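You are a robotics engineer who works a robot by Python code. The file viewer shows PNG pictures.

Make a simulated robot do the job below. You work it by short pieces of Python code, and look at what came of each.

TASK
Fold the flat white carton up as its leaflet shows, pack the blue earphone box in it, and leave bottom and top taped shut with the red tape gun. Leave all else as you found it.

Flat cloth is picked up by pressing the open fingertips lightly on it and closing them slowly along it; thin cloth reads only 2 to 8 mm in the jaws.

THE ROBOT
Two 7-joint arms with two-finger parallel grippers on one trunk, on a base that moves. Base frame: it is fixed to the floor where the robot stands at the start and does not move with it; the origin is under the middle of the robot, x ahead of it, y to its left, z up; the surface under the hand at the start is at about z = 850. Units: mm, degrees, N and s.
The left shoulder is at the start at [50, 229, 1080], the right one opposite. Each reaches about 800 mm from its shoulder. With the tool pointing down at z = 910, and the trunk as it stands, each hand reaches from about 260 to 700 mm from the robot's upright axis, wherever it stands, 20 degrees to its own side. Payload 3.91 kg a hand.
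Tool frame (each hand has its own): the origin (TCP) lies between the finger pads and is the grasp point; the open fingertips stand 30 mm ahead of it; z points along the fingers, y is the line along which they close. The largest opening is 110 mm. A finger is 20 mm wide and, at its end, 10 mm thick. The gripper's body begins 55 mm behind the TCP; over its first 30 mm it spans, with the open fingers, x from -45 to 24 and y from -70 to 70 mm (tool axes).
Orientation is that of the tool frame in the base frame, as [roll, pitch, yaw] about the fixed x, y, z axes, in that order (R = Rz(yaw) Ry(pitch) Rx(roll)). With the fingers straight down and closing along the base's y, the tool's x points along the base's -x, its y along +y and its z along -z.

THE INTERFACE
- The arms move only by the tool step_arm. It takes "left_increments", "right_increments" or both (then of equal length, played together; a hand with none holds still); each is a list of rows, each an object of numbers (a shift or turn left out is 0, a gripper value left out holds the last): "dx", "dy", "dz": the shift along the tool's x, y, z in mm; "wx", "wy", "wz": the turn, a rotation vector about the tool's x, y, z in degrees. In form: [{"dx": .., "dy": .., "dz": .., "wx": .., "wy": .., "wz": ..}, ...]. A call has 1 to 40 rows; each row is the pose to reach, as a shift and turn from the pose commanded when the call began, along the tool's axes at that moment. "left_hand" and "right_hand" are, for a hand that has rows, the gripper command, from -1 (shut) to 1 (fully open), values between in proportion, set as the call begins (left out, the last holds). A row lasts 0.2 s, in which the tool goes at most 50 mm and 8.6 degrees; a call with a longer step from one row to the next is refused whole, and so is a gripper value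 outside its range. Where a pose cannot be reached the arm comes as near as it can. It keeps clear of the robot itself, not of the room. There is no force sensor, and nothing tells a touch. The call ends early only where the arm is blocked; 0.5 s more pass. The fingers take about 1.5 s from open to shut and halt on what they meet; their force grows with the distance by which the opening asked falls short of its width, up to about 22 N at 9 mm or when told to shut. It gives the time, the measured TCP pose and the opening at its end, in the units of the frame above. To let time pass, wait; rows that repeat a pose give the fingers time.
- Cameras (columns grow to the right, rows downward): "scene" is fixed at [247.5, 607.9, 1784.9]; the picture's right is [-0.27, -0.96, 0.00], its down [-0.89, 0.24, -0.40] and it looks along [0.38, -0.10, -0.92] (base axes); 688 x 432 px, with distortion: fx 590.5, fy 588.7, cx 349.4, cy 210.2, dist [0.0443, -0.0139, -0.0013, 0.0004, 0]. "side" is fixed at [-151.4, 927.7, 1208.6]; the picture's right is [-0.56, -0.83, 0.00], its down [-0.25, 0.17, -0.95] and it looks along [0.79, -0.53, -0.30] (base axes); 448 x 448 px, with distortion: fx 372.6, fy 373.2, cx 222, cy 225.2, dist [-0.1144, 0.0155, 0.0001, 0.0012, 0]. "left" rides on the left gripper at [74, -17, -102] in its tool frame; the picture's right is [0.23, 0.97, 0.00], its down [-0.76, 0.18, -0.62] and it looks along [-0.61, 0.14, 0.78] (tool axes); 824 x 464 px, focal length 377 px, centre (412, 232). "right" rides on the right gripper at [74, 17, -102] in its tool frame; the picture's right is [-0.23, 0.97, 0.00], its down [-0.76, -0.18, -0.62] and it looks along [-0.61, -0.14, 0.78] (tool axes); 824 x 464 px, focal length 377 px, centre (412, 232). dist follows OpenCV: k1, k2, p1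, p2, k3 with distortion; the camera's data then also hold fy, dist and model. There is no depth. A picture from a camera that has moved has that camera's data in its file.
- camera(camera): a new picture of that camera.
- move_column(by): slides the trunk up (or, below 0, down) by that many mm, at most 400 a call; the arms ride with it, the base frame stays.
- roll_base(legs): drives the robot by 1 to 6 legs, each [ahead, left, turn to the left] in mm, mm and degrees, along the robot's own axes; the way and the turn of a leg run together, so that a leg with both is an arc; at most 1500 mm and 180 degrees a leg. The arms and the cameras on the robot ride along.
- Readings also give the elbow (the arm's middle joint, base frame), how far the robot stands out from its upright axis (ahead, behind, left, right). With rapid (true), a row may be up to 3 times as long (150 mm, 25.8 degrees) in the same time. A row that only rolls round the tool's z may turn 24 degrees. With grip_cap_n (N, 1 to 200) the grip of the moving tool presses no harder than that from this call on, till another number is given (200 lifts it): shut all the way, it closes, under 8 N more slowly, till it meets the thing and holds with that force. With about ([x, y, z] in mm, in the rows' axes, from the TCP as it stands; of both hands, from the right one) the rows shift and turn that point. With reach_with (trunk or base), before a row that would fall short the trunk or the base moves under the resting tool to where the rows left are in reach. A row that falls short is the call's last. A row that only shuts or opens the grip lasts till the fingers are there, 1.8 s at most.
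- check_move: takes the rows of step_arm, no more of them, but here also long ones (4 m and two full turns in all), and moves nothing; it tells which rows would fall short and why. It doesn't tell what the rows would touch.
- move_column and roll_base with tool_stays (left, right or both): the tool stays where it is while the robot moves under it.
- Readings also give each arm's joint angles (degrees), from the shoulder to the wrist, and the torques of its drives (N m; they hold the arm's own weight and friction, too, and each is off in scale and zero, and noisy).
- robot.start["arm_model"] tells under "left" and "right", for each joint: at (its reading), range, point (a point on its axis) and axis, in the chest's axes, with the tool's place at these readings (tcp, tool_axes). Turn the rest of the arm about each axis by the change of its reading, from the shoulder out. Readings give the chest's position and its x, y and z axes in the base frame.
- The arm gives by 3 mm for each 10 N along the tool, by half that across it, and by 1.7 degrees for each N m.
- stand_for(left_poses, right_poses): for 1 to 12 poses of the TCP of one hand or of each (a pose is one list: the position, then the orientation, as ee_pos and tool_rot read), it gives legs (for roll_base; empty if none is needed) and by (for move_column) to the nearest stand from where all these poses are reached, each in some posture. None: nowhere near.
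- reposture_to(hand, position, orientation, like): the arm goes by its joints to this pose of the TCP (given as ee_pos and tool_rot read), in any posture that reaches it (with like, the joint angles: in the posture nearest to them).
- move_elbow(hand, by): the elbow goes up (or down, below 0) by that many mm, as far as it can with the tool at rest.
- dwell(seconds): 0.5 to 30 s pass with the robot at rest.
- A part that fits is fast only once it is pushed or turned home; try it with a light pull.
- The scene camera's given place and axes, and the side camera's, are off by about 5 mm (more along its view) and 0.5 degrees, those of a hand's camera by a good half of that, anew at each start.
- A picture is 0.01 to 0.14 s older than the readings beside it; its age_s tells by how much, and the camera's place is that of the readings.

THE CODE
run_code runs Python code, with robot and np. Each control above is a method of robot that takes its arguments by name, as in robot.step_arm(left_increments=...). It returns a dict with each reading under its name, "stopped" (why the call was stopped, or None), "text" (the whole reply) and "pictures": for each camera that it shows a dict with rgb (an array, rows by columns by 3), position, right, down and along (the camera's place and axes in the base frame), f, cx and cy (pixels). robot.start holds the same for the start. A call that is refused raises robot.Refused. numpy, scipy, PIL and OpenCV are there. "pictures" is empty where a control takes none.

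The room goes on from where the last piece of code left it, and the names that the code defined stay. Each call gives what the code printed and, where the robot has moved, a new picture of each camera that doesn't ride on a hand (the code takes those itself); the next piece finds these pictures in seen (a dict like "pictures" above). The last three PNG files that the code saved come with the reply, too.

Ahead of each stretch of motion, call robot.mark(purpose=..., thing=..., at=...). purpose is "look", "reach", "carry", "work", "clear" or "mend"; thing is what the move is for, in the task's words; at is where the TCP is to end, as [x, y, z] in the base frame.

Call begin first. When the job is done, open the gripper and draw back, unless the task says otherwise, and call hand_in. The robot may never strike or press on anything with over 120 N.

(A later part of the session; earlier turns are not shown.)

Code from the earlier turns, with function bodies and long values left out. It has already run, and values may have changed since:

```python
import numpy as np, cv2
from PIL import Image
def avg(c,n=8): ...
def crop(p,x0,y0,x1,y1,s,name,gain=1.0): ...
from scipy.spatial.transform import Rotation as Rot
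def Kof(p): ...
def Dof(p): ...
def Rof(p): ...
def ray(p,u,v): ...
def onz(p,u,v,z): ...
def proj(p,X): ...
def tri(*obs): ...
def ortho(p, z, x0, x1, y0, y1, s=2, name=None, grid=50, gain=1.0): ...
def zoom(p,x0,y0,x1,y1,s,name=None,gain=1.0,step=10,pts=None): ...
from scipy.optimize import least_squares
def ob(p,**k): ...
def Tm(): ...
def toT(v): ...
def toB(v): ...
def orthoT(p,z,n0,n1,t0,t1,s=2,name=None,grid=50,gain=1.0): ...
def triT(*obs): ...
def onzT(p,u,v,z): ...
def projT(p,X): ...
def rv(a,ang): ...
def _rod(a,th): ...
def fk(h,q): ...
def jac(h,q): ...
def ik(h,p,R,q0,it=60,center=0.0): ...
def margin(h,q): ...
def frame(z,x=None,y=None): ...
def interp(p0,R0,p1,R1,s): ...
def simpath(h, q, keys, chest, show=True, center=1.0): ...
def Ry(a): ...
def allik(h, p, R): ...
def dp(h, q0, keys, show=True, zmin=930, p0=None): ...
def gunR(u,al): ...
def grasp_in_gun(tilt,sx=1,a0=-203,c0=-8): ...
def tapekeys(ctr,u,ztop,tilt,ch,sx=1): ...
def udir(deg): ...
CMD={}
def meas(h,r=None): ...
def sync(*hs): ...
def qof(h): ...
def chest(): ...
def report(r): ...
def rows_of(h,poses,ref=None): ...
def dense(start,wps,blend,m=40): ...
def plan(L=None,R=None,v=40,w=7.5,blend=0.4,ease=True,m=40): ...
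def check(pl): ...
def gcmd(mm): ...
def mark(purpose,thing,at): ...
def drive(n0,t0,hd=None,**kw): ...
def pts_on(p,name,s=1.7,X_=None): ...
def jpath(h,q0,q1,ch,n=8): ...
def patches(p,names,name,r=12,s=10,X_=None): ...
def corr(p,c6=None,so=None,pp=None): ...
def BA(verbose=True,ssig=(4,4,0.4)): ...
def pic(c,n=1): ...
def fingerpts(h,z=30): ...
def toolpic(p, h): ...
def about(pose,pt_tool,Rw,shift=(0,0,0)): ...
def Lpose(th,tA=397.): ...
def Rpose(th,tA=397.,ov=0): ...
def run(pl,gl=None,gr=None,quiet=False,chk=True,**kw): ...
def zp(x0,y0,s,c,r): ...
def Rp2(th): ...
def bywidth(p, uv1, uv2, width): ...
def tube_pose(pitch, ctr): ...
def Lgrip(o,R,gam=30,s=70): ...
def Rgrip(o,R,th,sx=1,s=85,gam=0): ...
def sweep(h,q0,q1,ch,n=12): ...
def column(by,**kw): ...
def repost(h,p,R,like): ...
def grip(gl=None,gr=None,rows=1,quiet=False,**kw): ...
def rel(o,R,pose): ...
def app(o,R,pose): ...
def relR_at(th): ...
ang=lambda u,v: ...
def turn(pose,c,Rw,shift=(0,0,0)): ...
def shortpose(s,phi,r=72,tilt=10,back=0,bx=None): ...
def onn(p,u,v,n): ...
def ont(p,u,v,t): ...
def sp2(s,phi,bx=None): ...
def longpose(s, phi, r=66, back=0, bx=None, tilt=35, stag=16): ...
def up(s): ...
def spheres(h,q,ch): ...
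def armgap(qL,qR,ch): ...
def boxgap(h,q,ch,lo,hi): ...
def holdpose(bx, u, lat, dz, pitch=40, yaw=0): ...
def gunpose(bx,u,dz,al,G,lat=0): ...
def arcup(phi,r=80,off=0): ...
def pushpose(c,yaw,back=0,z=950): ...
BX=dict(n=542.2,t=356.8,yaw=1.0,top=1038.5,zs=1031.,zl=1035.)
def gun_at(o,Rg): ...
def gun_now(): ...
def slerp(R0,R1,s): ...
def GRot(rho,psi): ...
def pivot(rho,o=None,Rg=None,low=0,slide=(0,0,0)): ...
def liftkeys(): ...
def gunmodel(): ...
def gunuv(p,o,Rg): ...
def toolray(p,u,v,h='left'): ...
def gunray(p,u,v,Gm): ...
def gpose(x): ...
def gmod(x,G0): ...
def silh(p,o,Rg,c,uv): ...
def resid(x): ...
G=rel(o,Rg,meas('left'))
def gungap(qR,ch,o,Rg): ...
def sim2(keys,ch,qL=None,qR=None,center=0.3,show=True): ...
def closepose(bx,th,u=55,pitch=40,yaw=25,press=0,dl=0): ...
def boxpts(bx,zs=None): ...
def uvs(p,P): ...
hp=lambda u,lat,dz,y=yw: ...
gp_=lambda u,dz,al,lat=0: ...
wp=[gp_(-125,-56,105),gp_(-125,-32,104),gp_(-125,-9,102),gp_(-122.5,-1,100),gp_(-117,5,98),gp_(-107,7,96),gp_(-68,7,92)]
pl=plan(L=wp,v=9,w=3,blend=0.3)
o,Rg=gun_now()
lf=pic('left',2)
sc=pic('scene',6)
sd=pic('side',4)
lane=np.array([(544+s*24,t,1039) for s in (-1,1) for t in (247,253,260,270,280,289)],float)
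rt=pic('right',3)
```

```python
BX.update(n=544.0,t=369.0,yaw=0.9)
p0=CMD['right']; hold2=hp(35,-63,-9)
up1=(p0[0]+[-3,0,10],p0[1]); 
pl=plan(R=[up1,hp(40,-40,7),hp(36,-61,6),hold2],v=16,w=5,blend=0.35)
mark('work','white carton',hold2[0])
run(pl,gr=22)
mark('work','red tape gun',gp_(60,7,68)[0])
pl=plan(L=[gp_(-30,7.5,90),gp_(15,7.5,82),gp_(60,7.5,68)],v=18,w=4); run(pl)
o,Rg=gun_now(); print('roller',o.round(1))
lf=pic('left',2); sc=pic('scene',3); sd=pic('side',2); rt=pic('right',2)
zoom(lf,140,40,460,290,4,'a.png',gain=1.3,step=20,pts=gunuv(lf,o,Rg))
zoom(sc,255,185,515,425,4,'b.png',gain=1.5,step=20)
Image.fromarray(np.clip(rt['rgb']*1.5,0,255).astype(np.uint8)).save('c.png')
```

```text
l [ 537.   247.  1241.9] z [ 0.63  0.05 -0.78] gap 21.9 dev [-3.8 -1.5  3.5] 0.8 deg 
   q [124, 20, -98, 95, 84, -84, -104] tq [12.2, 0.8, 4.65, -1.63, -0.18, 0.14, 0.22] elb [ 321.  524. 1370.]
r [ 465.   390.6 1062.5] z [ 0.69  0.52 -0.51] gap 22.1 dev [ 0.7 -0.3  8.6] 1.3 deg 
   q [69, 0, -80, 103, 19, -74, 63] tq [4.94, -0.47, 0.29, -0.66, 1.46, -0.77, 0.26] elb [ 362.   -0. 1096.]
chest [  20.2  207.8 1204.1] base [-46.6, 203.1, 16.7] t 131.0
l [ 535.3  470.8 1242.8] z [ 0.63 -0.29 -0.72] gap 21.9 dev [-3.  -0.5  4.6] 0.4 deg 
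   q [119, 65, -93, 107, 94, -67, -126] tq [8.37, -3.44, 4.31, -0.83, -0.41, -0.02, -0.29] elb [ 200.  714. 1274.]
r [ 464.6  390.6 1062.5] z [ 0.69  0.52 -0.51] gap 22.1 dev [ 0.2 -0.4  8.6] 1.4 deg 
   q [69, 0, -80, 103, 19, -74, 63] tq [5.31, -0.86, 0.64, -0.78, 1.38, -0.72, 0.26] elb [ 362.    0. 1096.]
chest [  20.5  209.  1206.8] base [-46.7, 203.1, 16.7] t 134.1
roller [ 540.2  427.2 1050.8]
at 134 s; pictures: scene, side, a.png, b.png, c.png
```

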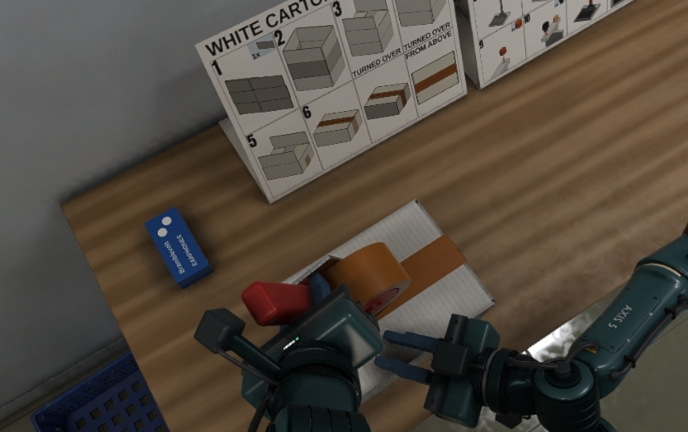

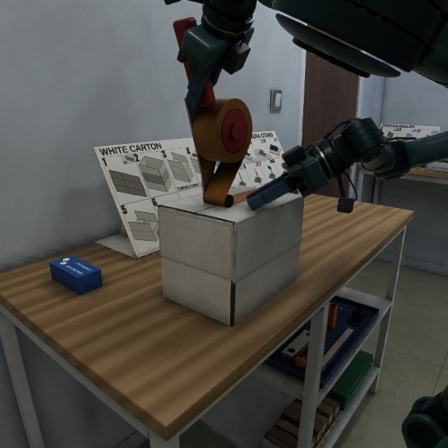

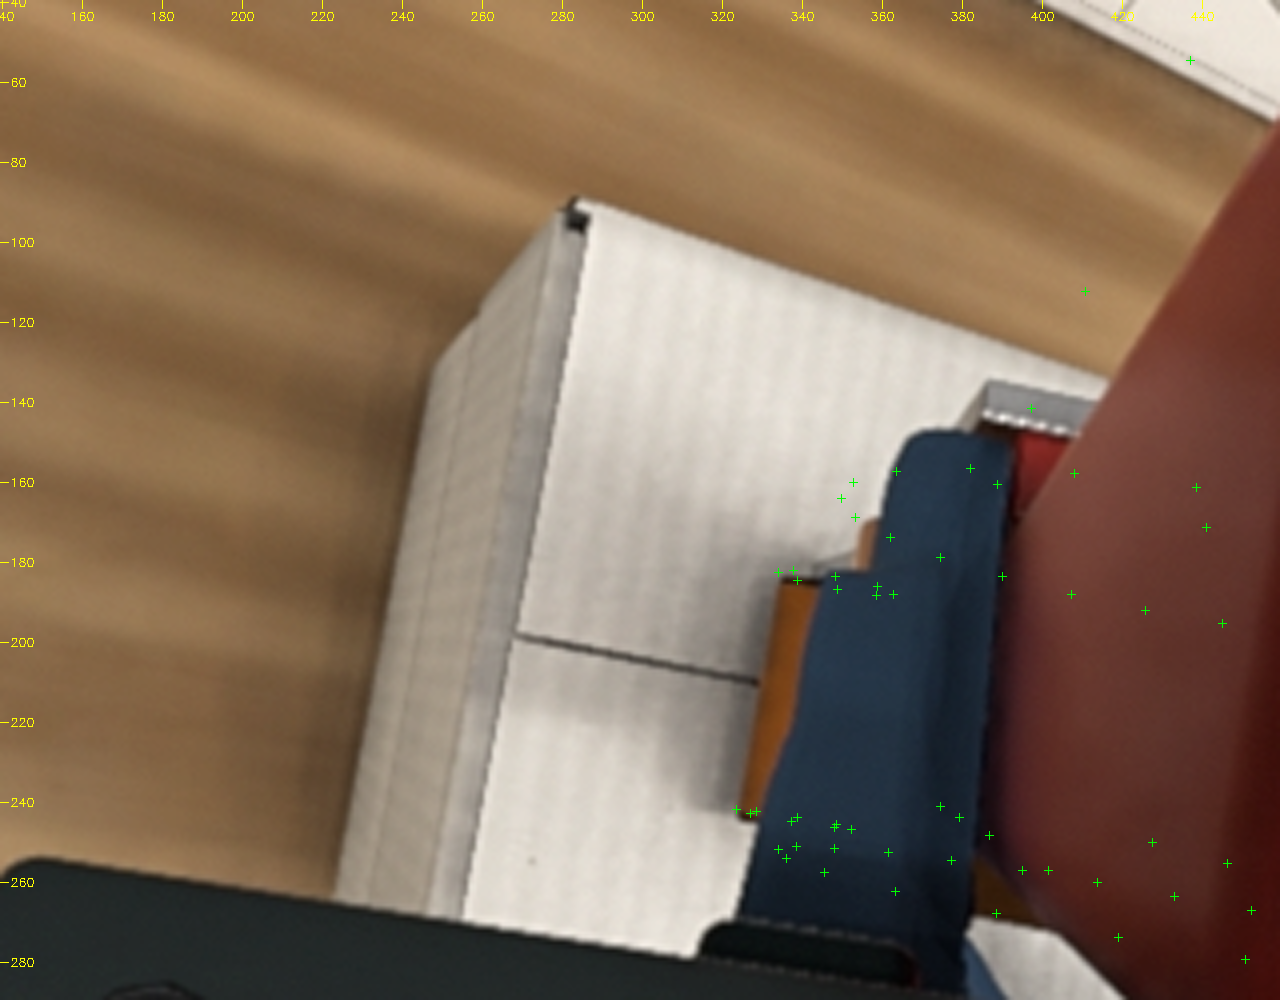

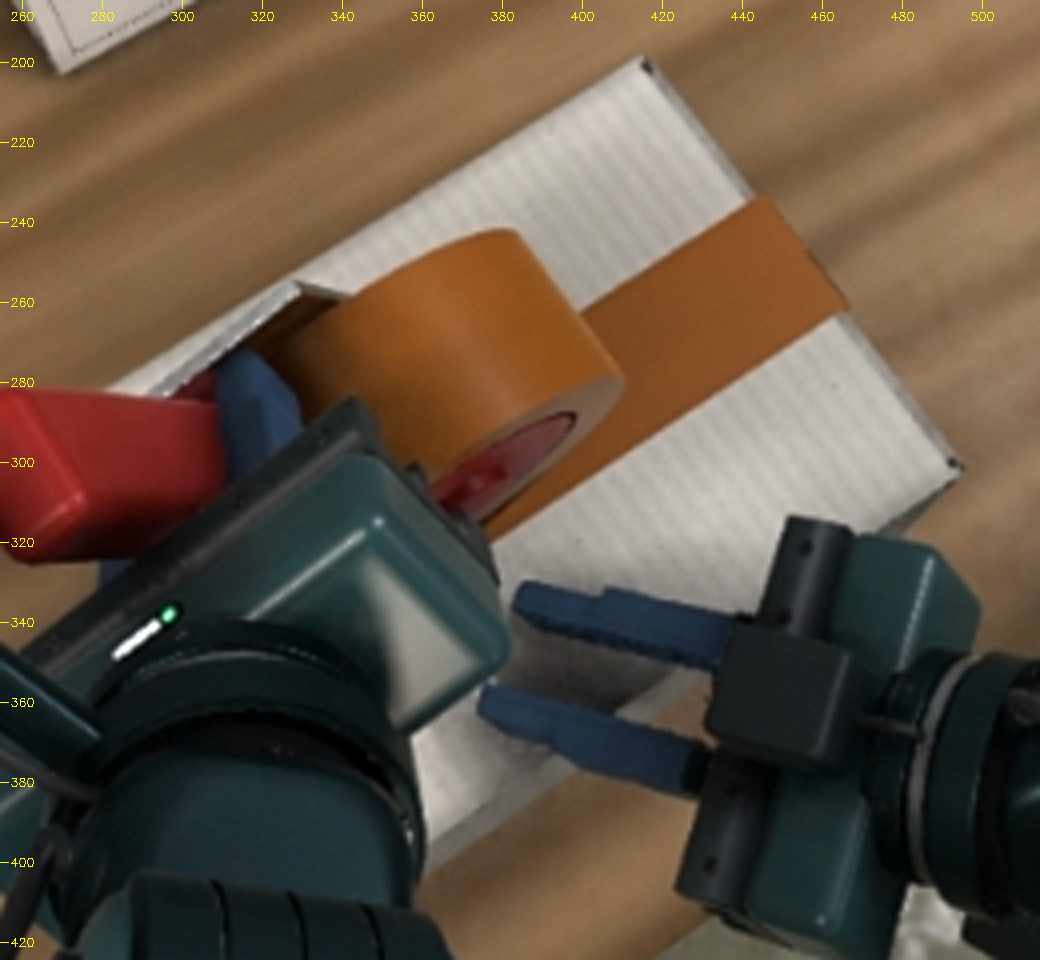

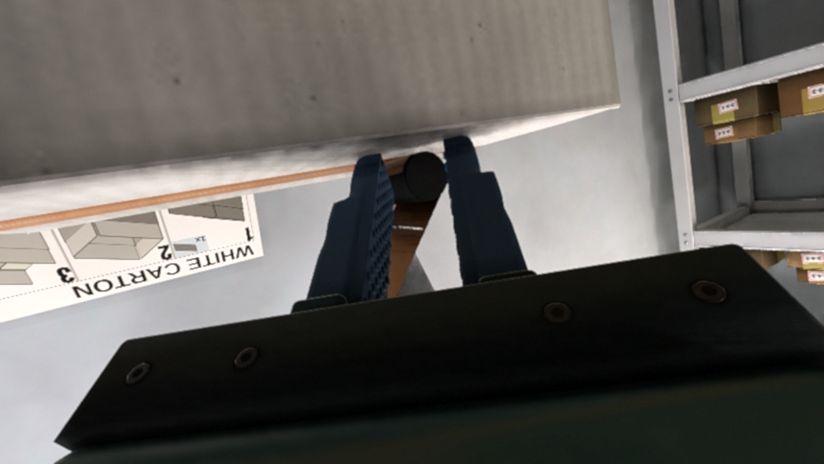

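```python
print(onzT(lf,268.3,198,1038.5).round(1),onzT(lf,277.5,97,1031).round(1),onzT(lf,246,268,1031).round(1),onzT(lf,259,120,935).round(1),onzT(lf,233,266,935).round(1))
wp=[gp_(88,7.5,56,2),gp_(112,7.5,46,2.5),gp_(121,4.5,44,2.5),gp_(126.5,-1,42,2),gp_(129,-9,40,1.5),gp_(129,-30,37,1),gp_(129,-58,37,1)]
pl=plan(L=wp,v=14,w=3.5,blend=0.3); c=check(pl)
print(dp('left',qof('left'),[('e',*wp[1],chest()),('d',*wp[-1],chest()),('cut',*gp_(135,-58,62),chest())]))
```

```text
[ 541.4  485.7 1038.5] [ 622.1  492.8 1031. ] [ 483.9  490.4 1031. ] [621.7 492.6 935. ] [471.4 489.  935. ]
check (18 rows): every row is in reach
l e        q [  72   79  -49   94  113  -63 -150] marg 22 jump 23 elb [ 146  739 1196] wr [ 418  694 1315]
l d        q [  35   81  -27   88  129  -54 -169] marg 3 jump 20 elb [ 118  743 1171] wr [ 416  750 1212]
l cut      q [  59   74  -35  104   90  -69 -144] marg 13 jump 15 elb [ 163  732 1170] wr [ 417  634 1298]
  cost 1027
{'e': array([  72.09436394,   78.84914486,  -49.19866331,   94.14640536,
        112.52606091,  -62.60555406, -150.16597027]), 'd': array([  35.49111509,   81.05580761,  -27.04557622,   88.36793843,
        128.66356645,  -54.13921297, -169.13991442]), 'cut': array([  58.72850961,   73.65712923,  -35.45953196,  103.74467348,
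         90.34626799,  -69.0024092 , -143.54501221]), 'cost': np.float64(1027.275902635382)}
at 134 s; pictures: scene, side
```

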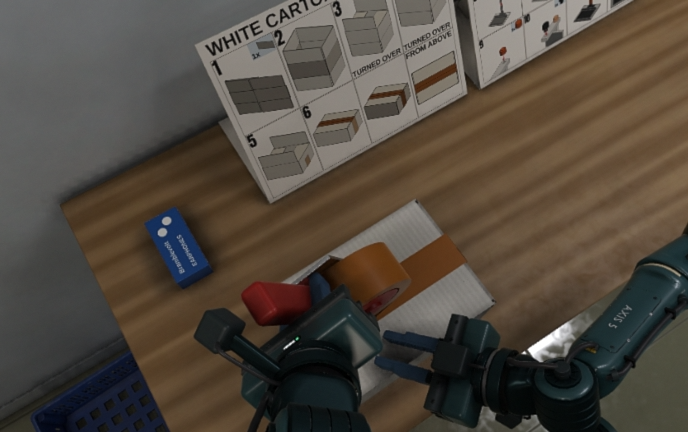

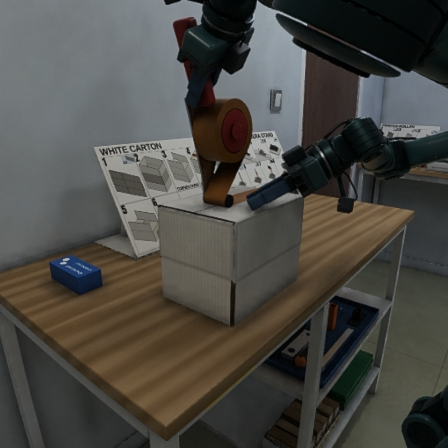

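```python
wp=[gp_(88,7.5,56,2),gp_(113,7.5,46,2.5),gp_(122,4.5,44,2.5),gp_(127.5,-1,42,2),gp_(129.5,-9,41,1.5),gp_(129.5,-30,39,1),gp_(129.5,-58,39,1)]
pl=plan(L=wp,v=13,w=3.5,blend=0.3)
mark('work','red tape gun',wp[-1][0]); run(pl)
o,Rg=gun_now(); print('roller',o.round(1))
lf=pic('left',2); sc=pic('scene',3); sd=pic('side',3)
zoom(lf,200,40,520,290,4,'a.png',gain=1.3,step=20,pts=gunuv(lf,o,Rg))
zoom(sc,200,185,515,432,3.5,'b.png',gain=1.5,step=20)
zoom(sd,100,130,320,340,5,'c.png',gain=1.5,step=20)
```

```text
l [ 533.7  630.1 1137.1] z [ 0.65 -0.62 -0.44] gap 35.9 dev [-3.1  1.4  9. ] 3.8 deg 
   q [94, 86, -92, 90, 141, -48, -174] tq [4.57, -1.72, 3.4, 1.04, -1.5, -0.58, -1.51] elb [ 115.  746. 1206.]
r [ 464.5  390.6 1062.4] z [ 0.69  0.52 -0.51] gap 22.1 dev [ 0.1 -0.3  8.5] 1.4 deg 
   q [69, 0, -80, 103, 19, -74, 63] tq [5.75, -1.09, 0.35, -1.33, 1.34, -0.65, 0.09] elb [ 362.    0. 1096.]
chest [  20.4  209.1 1206.7] base [-46.6, 203.1, 16.7] t 138.4
roller [543.1 490.8 998.3]
at 138 s; pictures: scene, side, a.png, b.png, c.png
```

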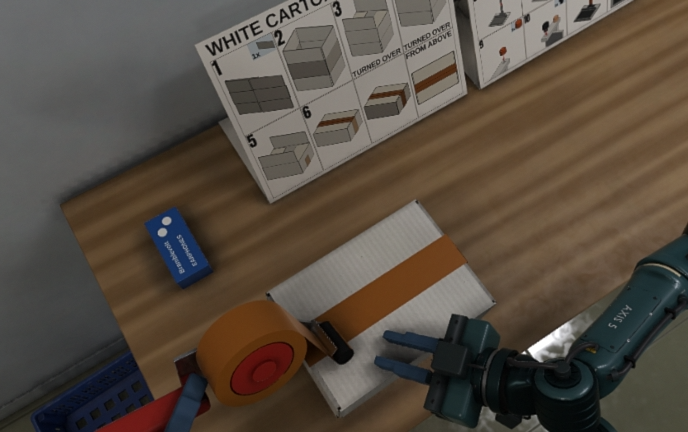

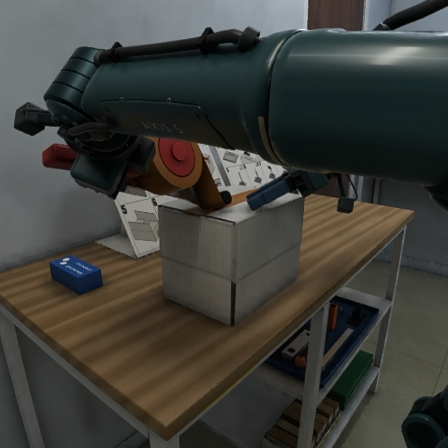

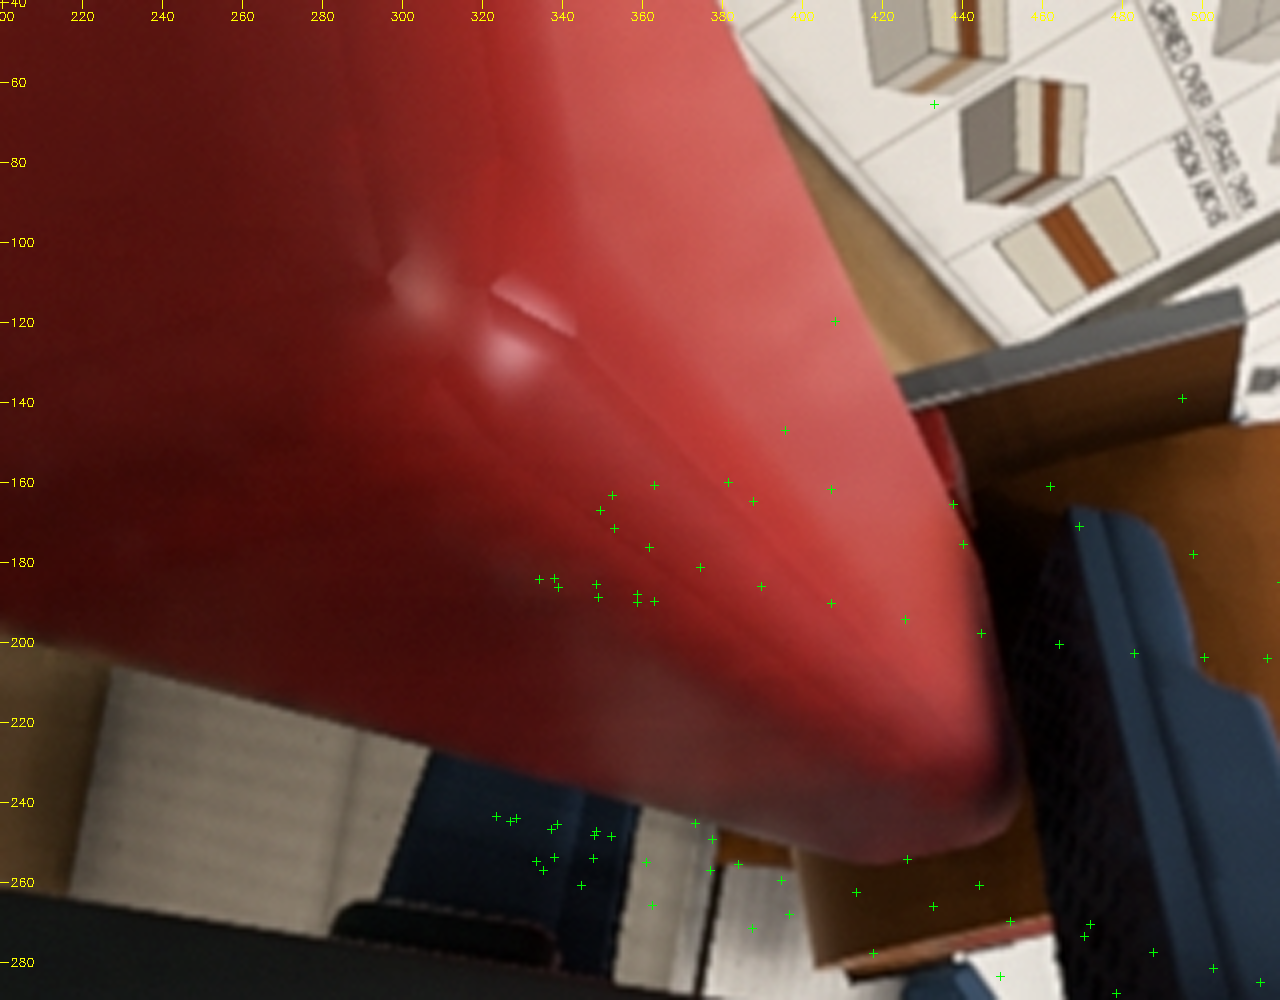

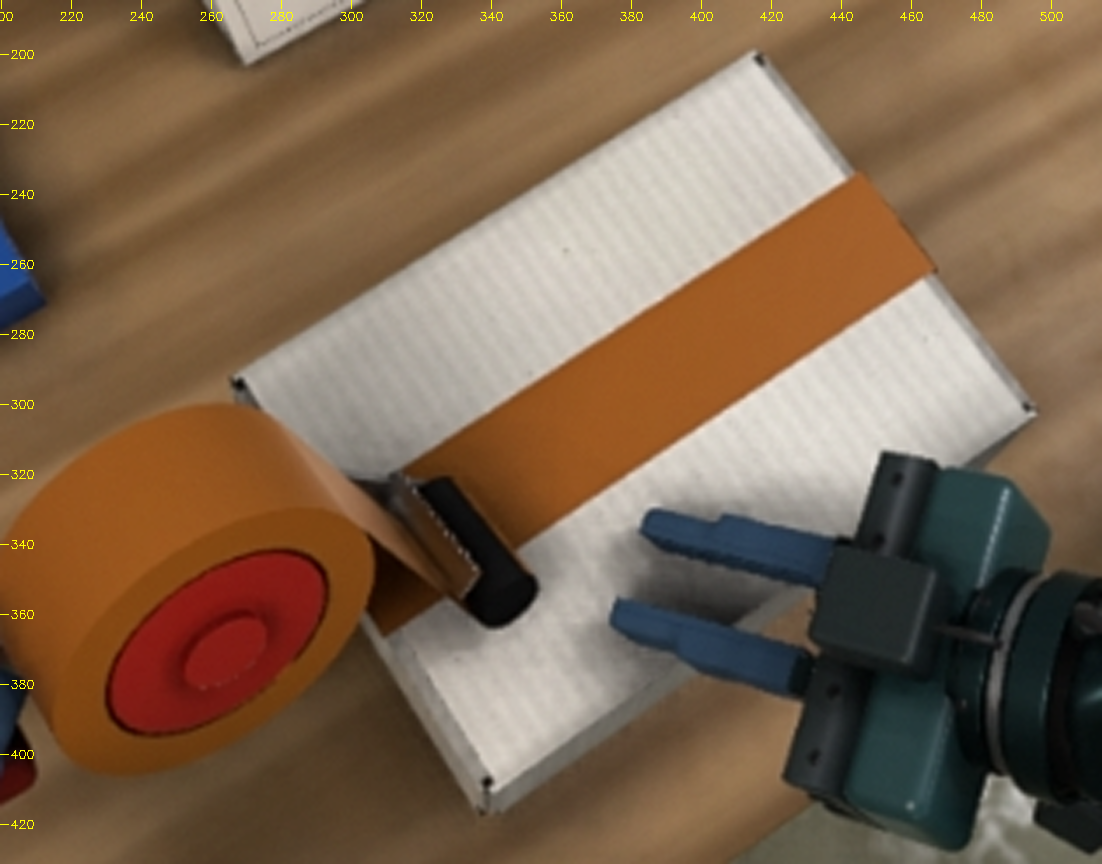

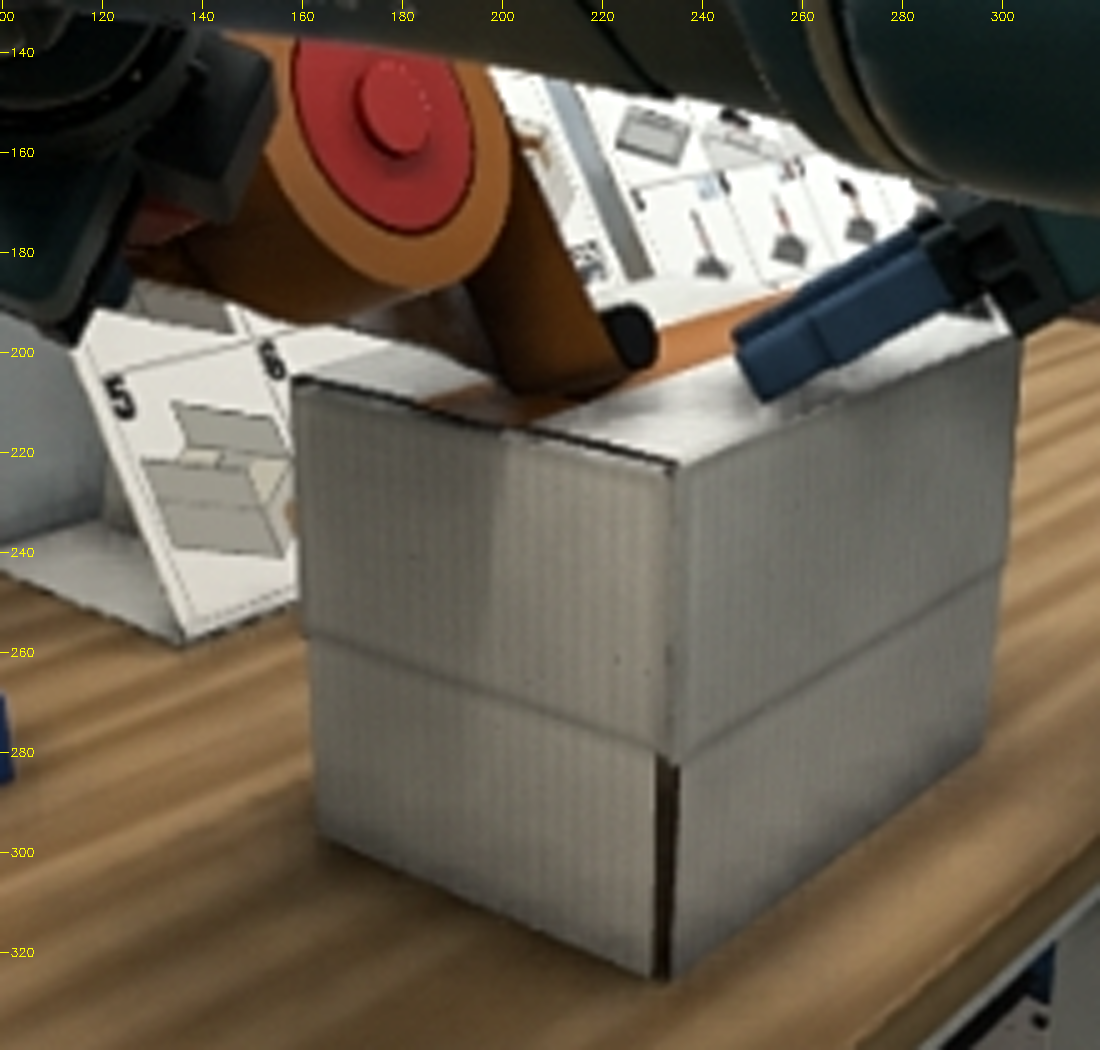

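```python
rt=pic('right',3); sc=pic('scene',5); sd=pic('side',5); lf=pic('left',3)
Image.fromarray(np.clip(rt['rgb']*1.5,0,255).astype(np.uint8)).save('a.png')
Image.fromarray(np.clip(lf['rgb']*1.5,0,255).astype(np.uint8)).save('b.png')
zoom(sc,60,280,380,432,4,'c.png',gain=1.6,step=20)
print(triT((sc,345.5,357),(sd,227,196.5)),triT((sc,262,367.5),(sd,176,150)))
```

```text
(array([ 498.5,  449.7, 1061.4]), [0.3, 0.3]) (array([ 527.2,  536.8, 1143.8]), [0.4, 0.4])
at 138 s; pictures: a.png, b.png, c.png
```

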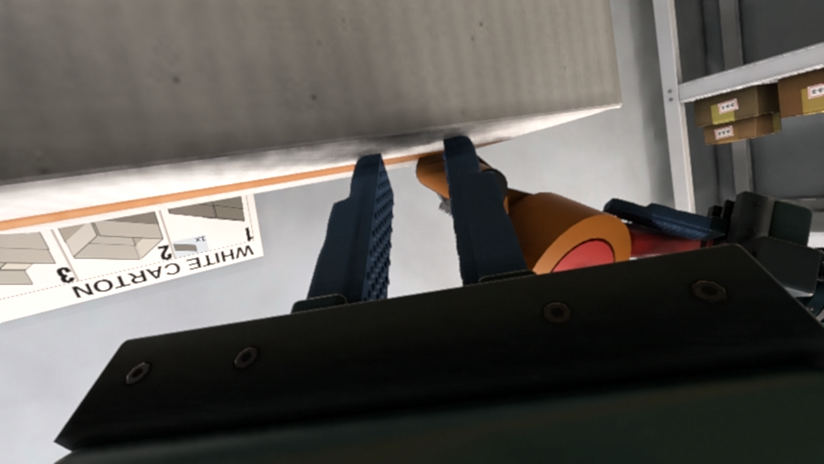

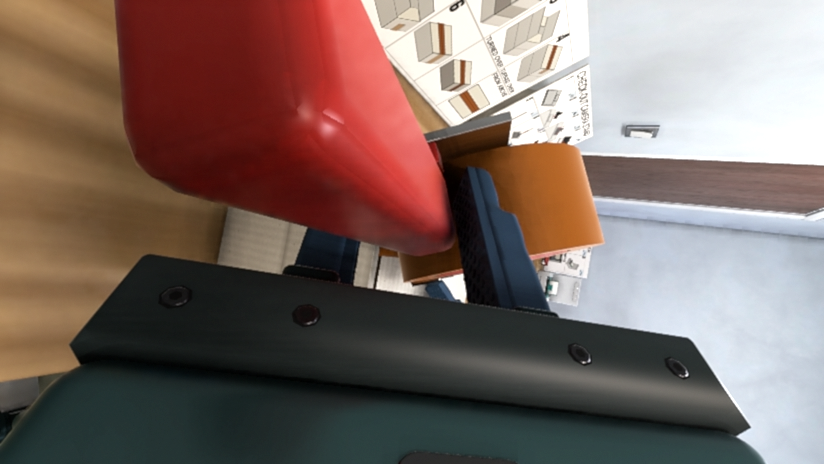

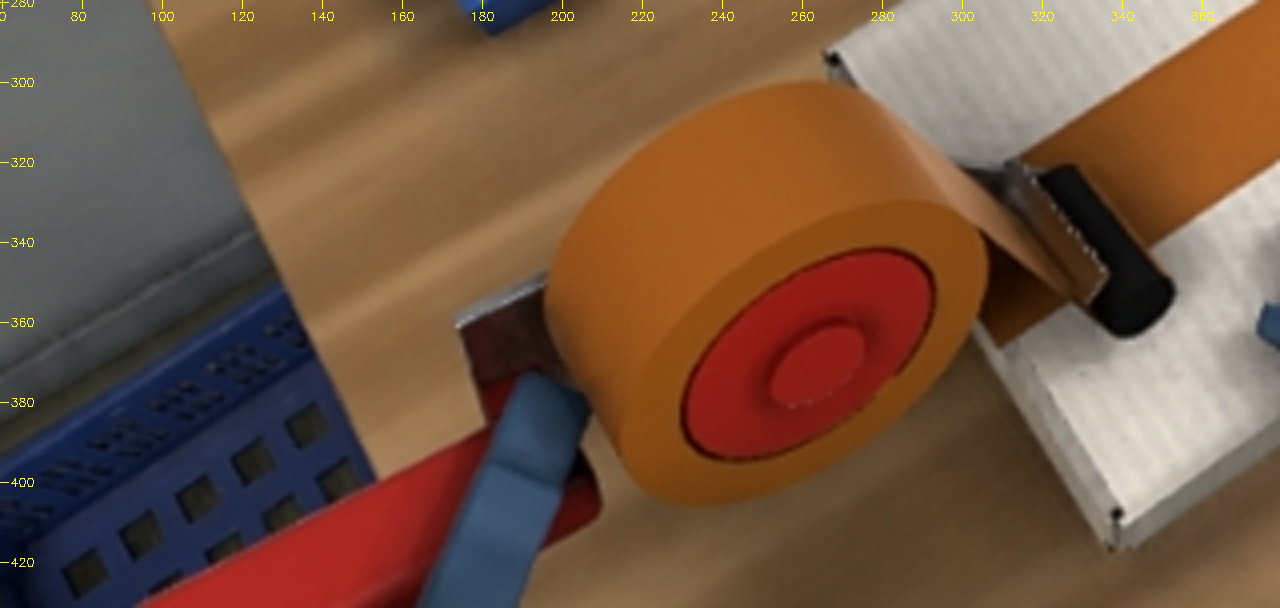

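```python
th=np.radians(np.arange(0,360,1.5))
def circ(ca,cb,r,c): return np.c_[ca+r*np.cos(th),cb+r*np.sin(th),np.full(len(th),c)]
def prj(p,X): 
    pc=corr(p); return proj(pc,toB(np.array(X,float))).reshape(-1,2)
def curve_res(p,o,Rg,C,pts):
    uv=prj(p,o+C@Rg.T); out=[]
    for q in pts:
        d=np.linalg.norm(uv-q,axis=1); i=d.argmin(); tg=uv[(i+1)%len(uv)]-uv[i-1]; tg/=np.linalg.norm(tg)+1e-9; e=q-uv[i]; out.append(e[0]*tg[1]-e[1]*tg[0])
    return out
o0,Rg0=gun_now()
def pose6(x): return np.array(x[:3]),Rot.from_rotvec(np.radians(x[3:6])).as_matrix()@Rg0
def resid(x):
    o,Rg=pose6(x); r=[]
    r+=list(prj(sc,[o+Rg@[0,0,-26]])[0]-[345.5,357])+list(prj(sd,[o+Rg@[0,0,-26]])[0]-[227,196.5])
    r+=list(prj(sc,[o+Rg@[-105,-57,-24.5]])[0]-[261.5,368])+list(prj(sd,[o+Rg@[-105,-57,-24.5]])[0]-[176,150])
    r+=curve_res(sc,o,Rg,circ(-105,-57,54,-24.5),np.array([(306.5,345),(285,329.3),(214,385),(235,406),(280,383)]))
    r+=curve_res(sc,o,Rg,circ(-105,-57,54,24.5),np.array([(262,299.5),(230,311),(196,352)]))
    r+=curve_res(sd,o,Rg,circ(-105,-57,54,-24.5),np.array([(182,187),(202,165),(158,163)]))
    r+=[0.5*v for v in curve_res(lf,o,Rg,circ(-105,-57,54,24.5),np.array([(530,144),(565,144)]))]
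    return np.array(r)
s_=least_squares(resid,[522,455,1052,-18,10,0]); print(s_.x.round(1),s_.fun.round(1))
o,Rg=pose6(s_.x); print(o.round(1)); print(Rg.round(3))
Gx=rel(o,Rg,meas('left')); print('TCP in gun',Gx[0].round(1)); print(Gx[1].round(3))
print('gun rot rel. nominal (gun axes)',Rot.from_matrix(Rg0.T@Rg).as_rotvec(degrees=True).round(1))
zoom(sc,60,280,380,432,4,'c.png',gain=1.6,step=20,pts=gunuv(sc,o,Rg))
zoom(lf,100,0,640,330,2.3,'a.png',gain=1.5,step=50,pts=gunuv(lf,o,Rg))
zoom(sd,20,100,300,260,4.5,'b.png',gain=1.6,step=20,pts=gunuv(sd,o,Rg))
```

```text
[ 524.2  452.8 1054.5  -18.6   19.5    5. ] [-1.5 -0.3 -1.4 -1.1  1.7  0.8  1.6  0.2 -0.8  1.1  1.6  0.  -2.9 -0.8
 -1.4 -0.6  1.3  0.2 -2.7 -1.1 -0.7]
[ 524.2  452.8 1054.5]
[[-0.042 -0.343  0.939]
 [-0.958  0.279  0.059]
 [-0.282 -0.897 -0.34 ]]
TCP in gun [-193.6  -27.8   -8.8]
[[-0.647  0.321  0.691]
 [-0.444 -0.896  0.001]
 [ 0.62  -0.306  0.723]]
gun rot rel. nominal (gun axes) [-19.4   7.4 -18. ]
at 138 s; pictures: c.png, a.png, b.png
```

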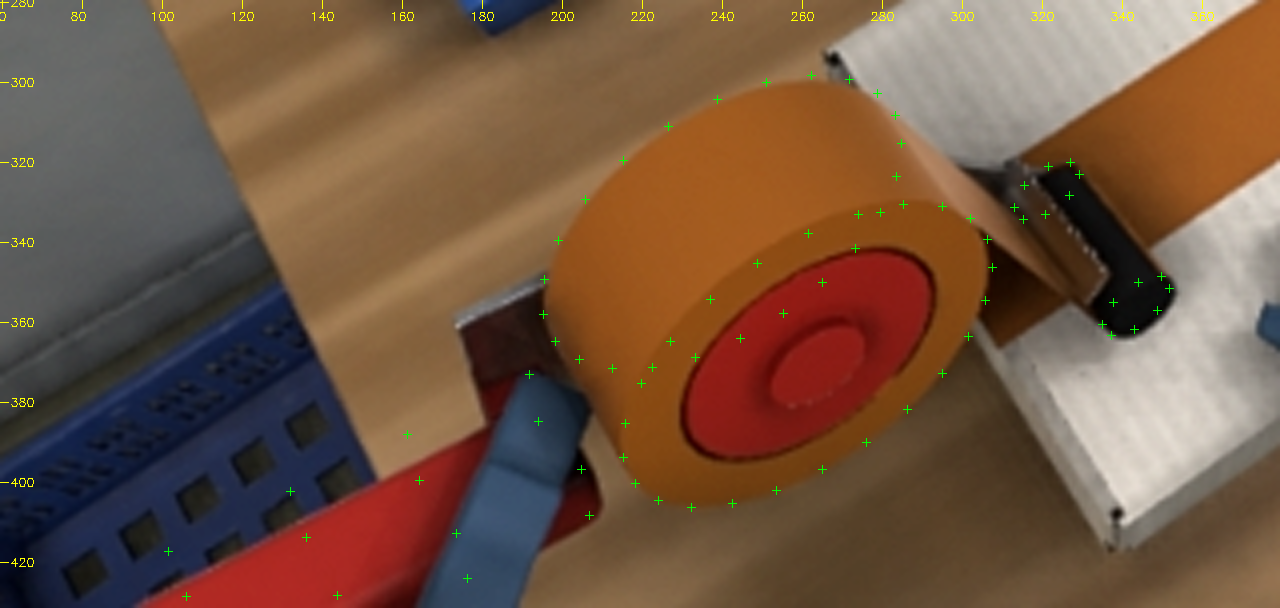

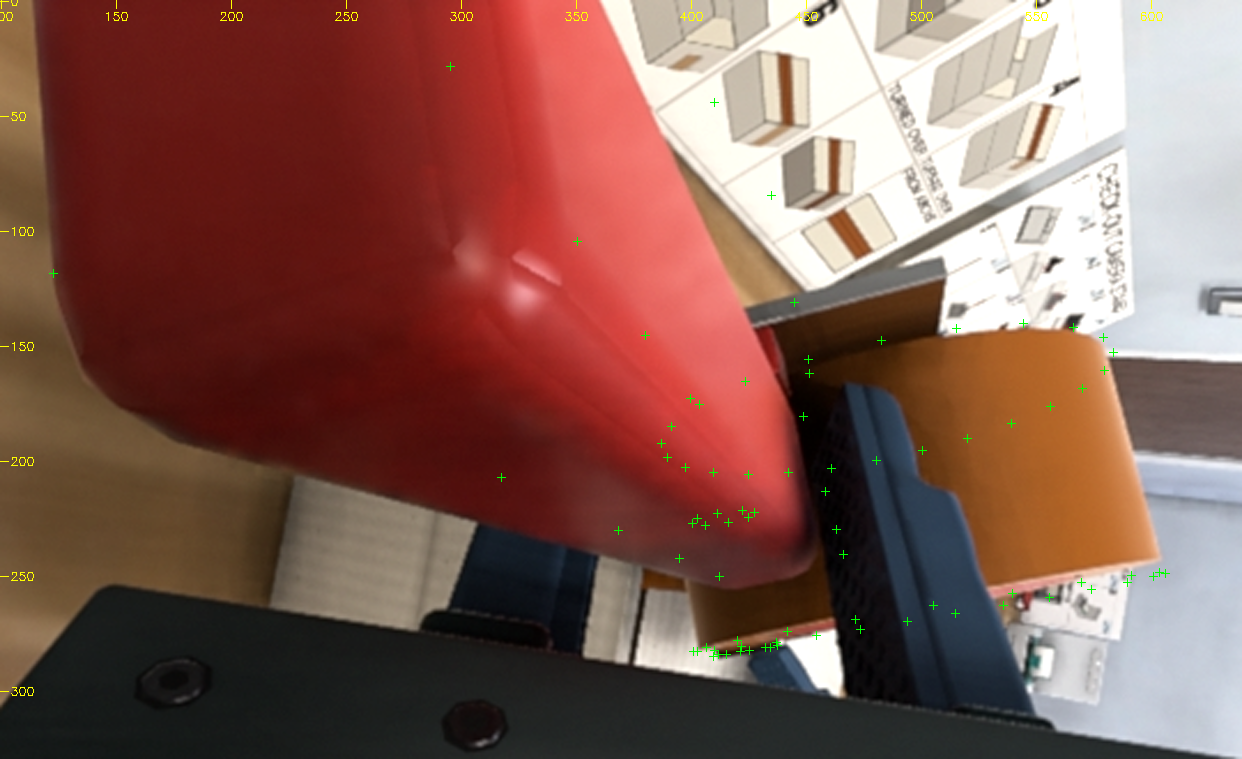

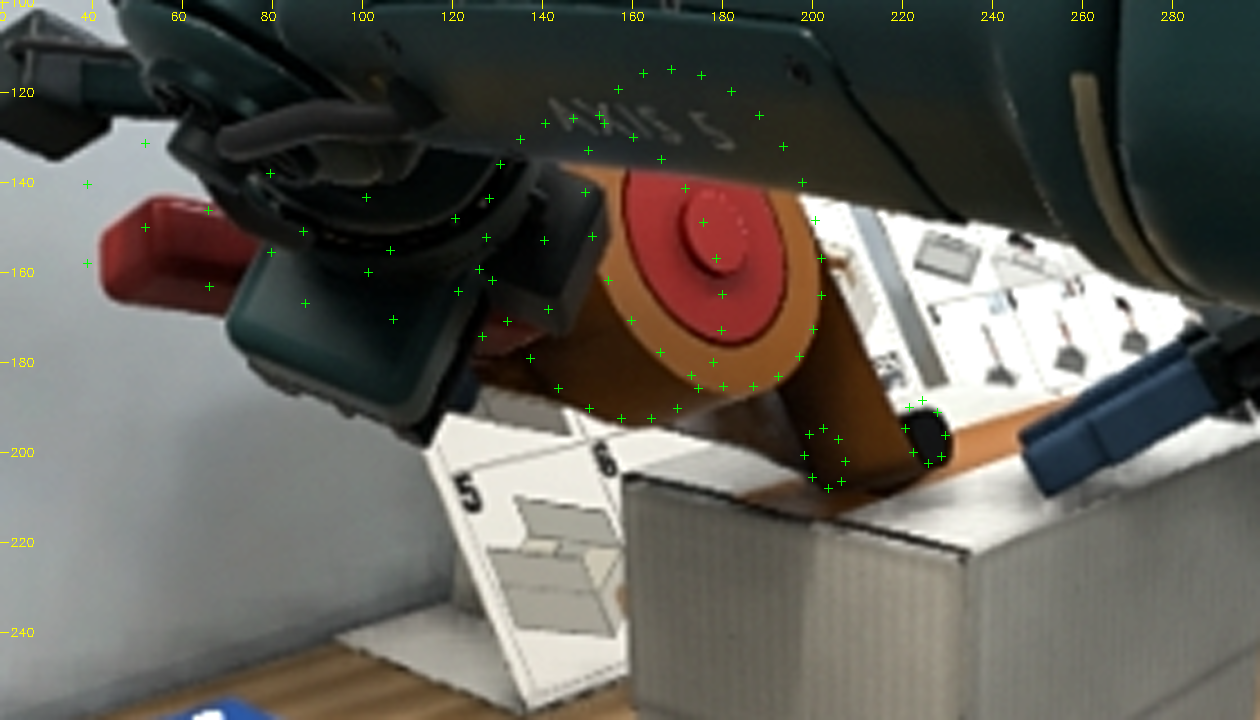

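```python
wp=[gp_(118,-15,45,1),gp_(102,14,56,2)]
mark('mend','red tape gun',wp[-1][0])
pl=plan(L=wp,v=13,w=3.5); run(pl)
o,Rg=gun_now(); print('roller',o.round(1))
lf=pic('left',2); sc=pic('scene',3); sd=pic('side',3); rt=pic('right',2)
zoom(lf,100,0,760,400,1.8,'a.png',gain=1.3,step=50,pts=gunuv(lf,o,Rg))
zoom(sc,160,230,420,432,4,'b.png',gain=1.5,step=20,pts=gunuv(sc,o,Rg))
zoom(sd,100,40,320,260,5,'c.png',gain=1.5,step=20,pts=gunuv(sd,o,Rg))
```

```text
l [ 537.5  551.5 1232.3] z [ 0.64 -0.42 -0.65] gap 21.8 dev [-1.5 -0.9  0.6] 0.4 deg 
   q [108, 76, -83, 100, 105, -64, -141] tq [11.22, -3.81, 7.43, -0.88, 0.19, 1.07, 0.2] elb [ 162.  733. 1236.]
r [ 465.2  390.8 1062.5] z [ 0.69  0.52 -0.51] gap 22.1 dev [ 0.8 -0.1  8.6] 1.4 deg 
   q [69, 0, -80, 103, 19, -74, 63] tq [5.23, -0.8, 0.35, -0.91, 1.54, -0.77, 0.19] elb [ 362.    0. 1096.]
chest [  21.1  209.3 1206.8] base [-46.7, 203.1, 16.7] t 141.8
roller [ 543.2  471.3 1052.5]
at 142 s; pictures: scene, side, a.png, b.png, c.png
```

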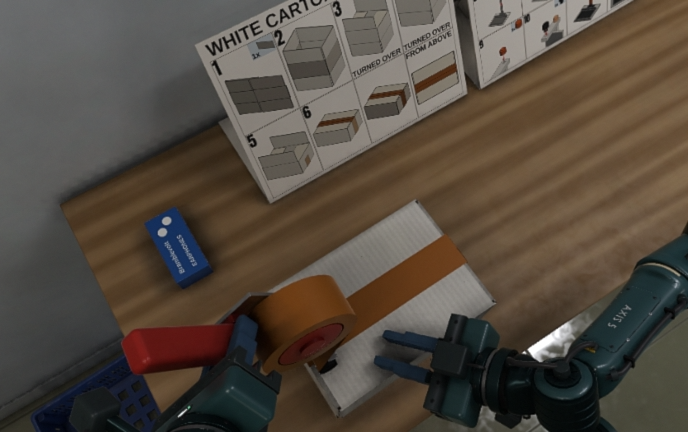

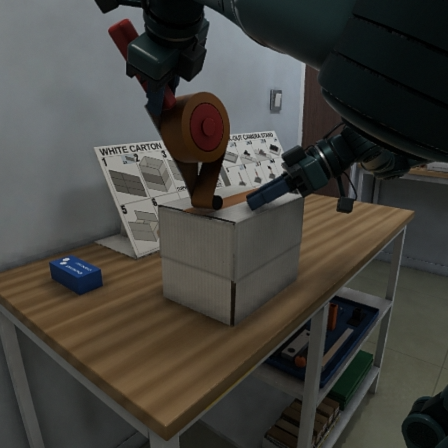

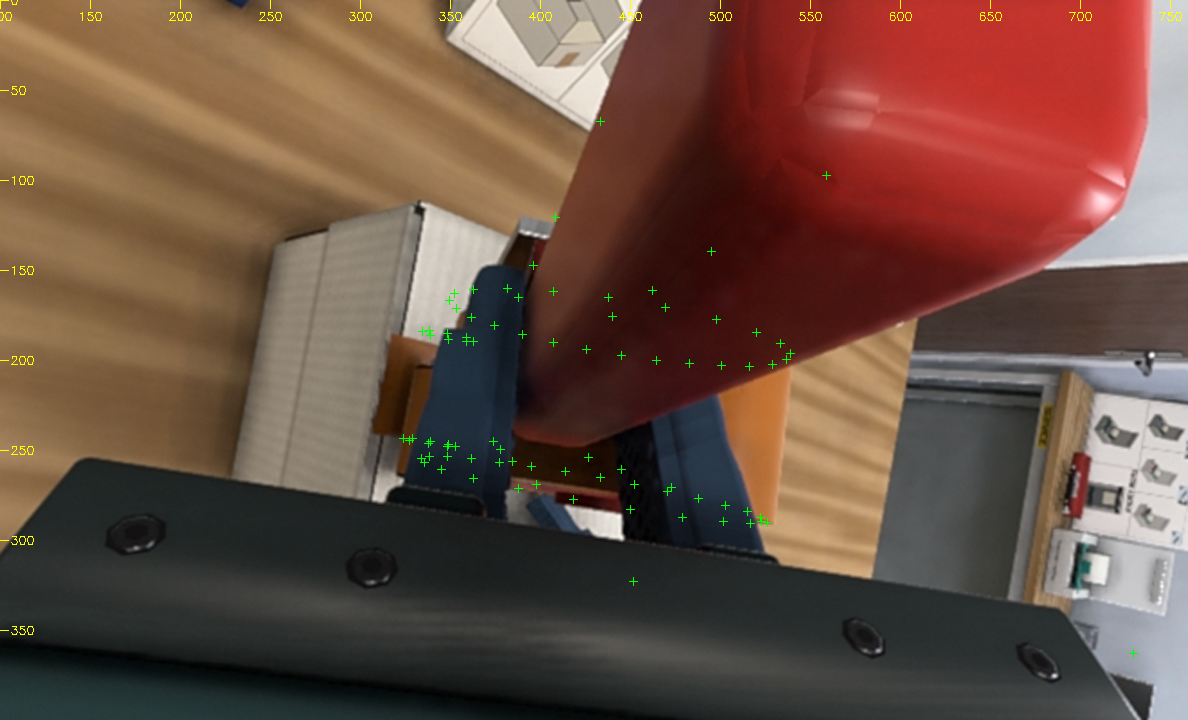

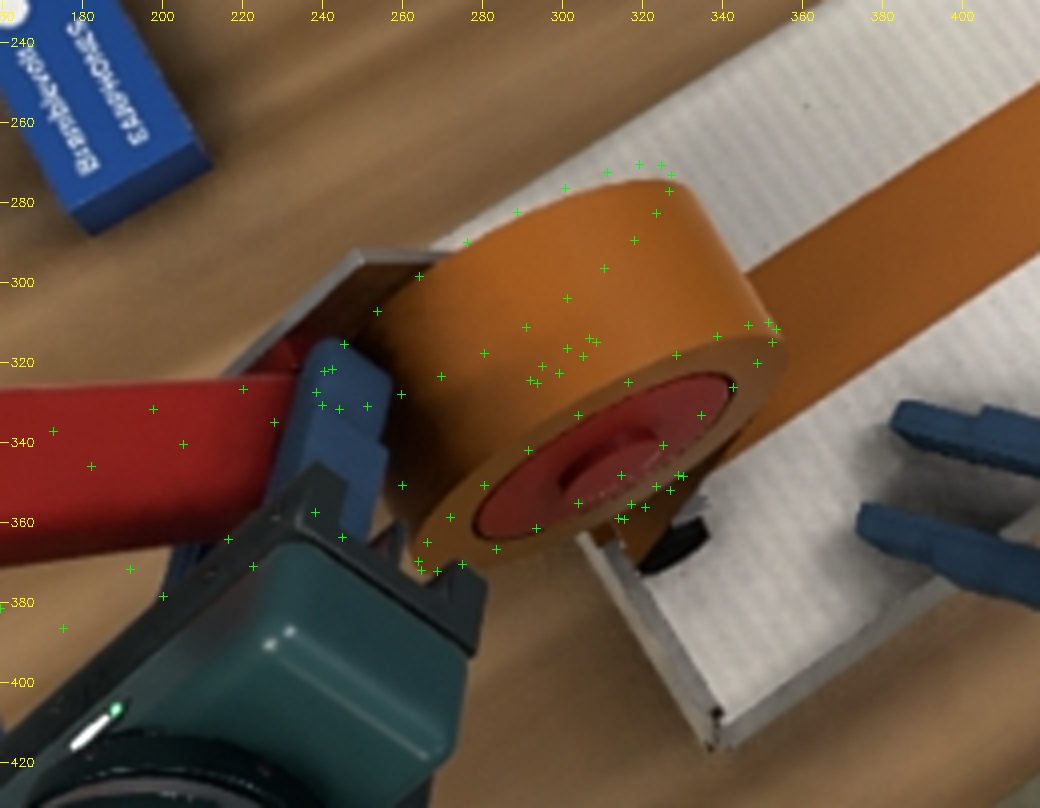

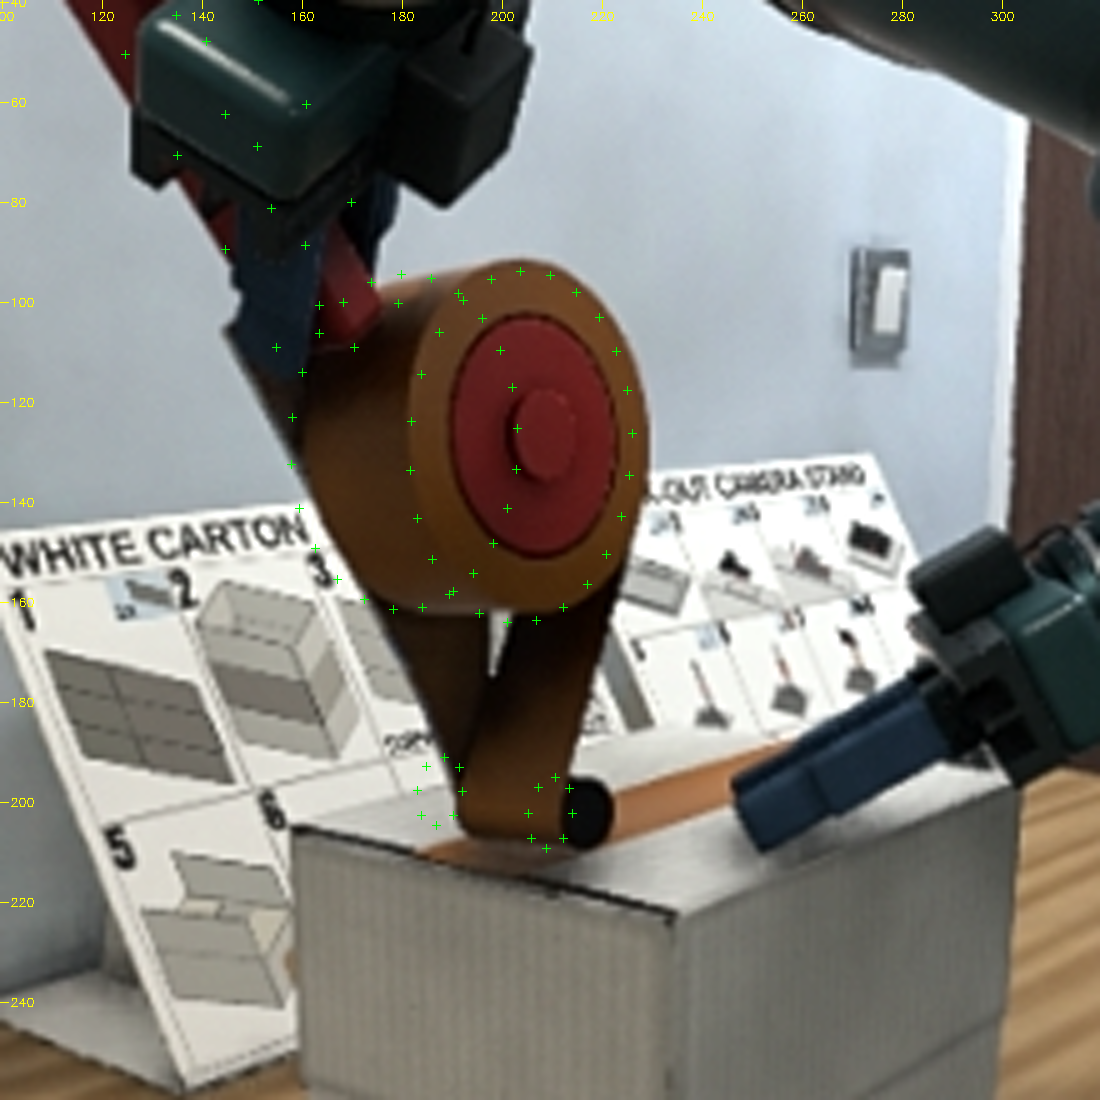

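```python
lf=pic('left',4); sc=pic('scene',4); sd=pic('side',4)
zoom(lf,290,105,470,290,6,'a.png',gain=1.8,step=10)
Gold=G
o,d=toolray(lf,386.2,134.3); o=G[0]+G[1]@o; d=G[1]@d; PC=o+d*(-187-o[0])/d[0]; print('plate corner in gun',PC.round(1))
def Gof(x):
    Rw=rv([0,1,0],x[2]); return np.array([x[0],-32.7,x[1]]),Rw@Gold[1]
def resid(x):
    Gx=Gof(x); p,R=meas('left'); Rg=R@Gx[1].T; o=p-Rg@Gx[0]; r=[]
    r+=list(prj(lf,[o+Rg@[0,12.5,26]])[0]-[330.3,203])+list(prj(lf,[o+Rg@[0,12.5,-26]])[0]-[320,263.5])
    r+=list((prj(lf,[o+Rg@PC])[0]-[388.7,120.8])*0.5)
    r+=list(prj(sd,[o+Rg@[0,0,-26]])[0]-[217.5,202])
    r+=list(prj(sd,[o+Rg@[-105,-57,-24.5]])[0]-[206,126.7])
    return np.array(r)
s_=least_squares(resid,[-194,-8,-6]); print(s_.x.round(1),s_.fun.round(1))
G=Gof(s_.x); print('tilt',np.degrees(np.arctan2(G[1][0,2],G[1][2,2])))
o,Rg=gun_now(); print(o.round(1),Rg.round(3))
zoom(sc,160,230,420,432,4,'b.png',gain=1.5,step=20,pts=gunuv(sc,o,Rg))
zoom(sd,100,40,320,260,5,'c.png',gain=1.5,step=20,pts=gunuv(sd,o,Rg))
```

```text
plate corner in gun [-187.   -17.7   25.7]
[-192.6  -10.7   -6.9] [ 0.  -0.6 -1.4  0.6 -0.2 -0.  -0.6 -0.2 -0.   1. ]
tilt 44.291469075673696
[ 526.6  471.9 1053.9] [[-0.109 -0.017  0.994]
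 [-0.552  0.832 -0.047]
 [-0.827 -0.554 -0.1  ]]
at 142 s; pictures: a.png, b.png, c.png
```

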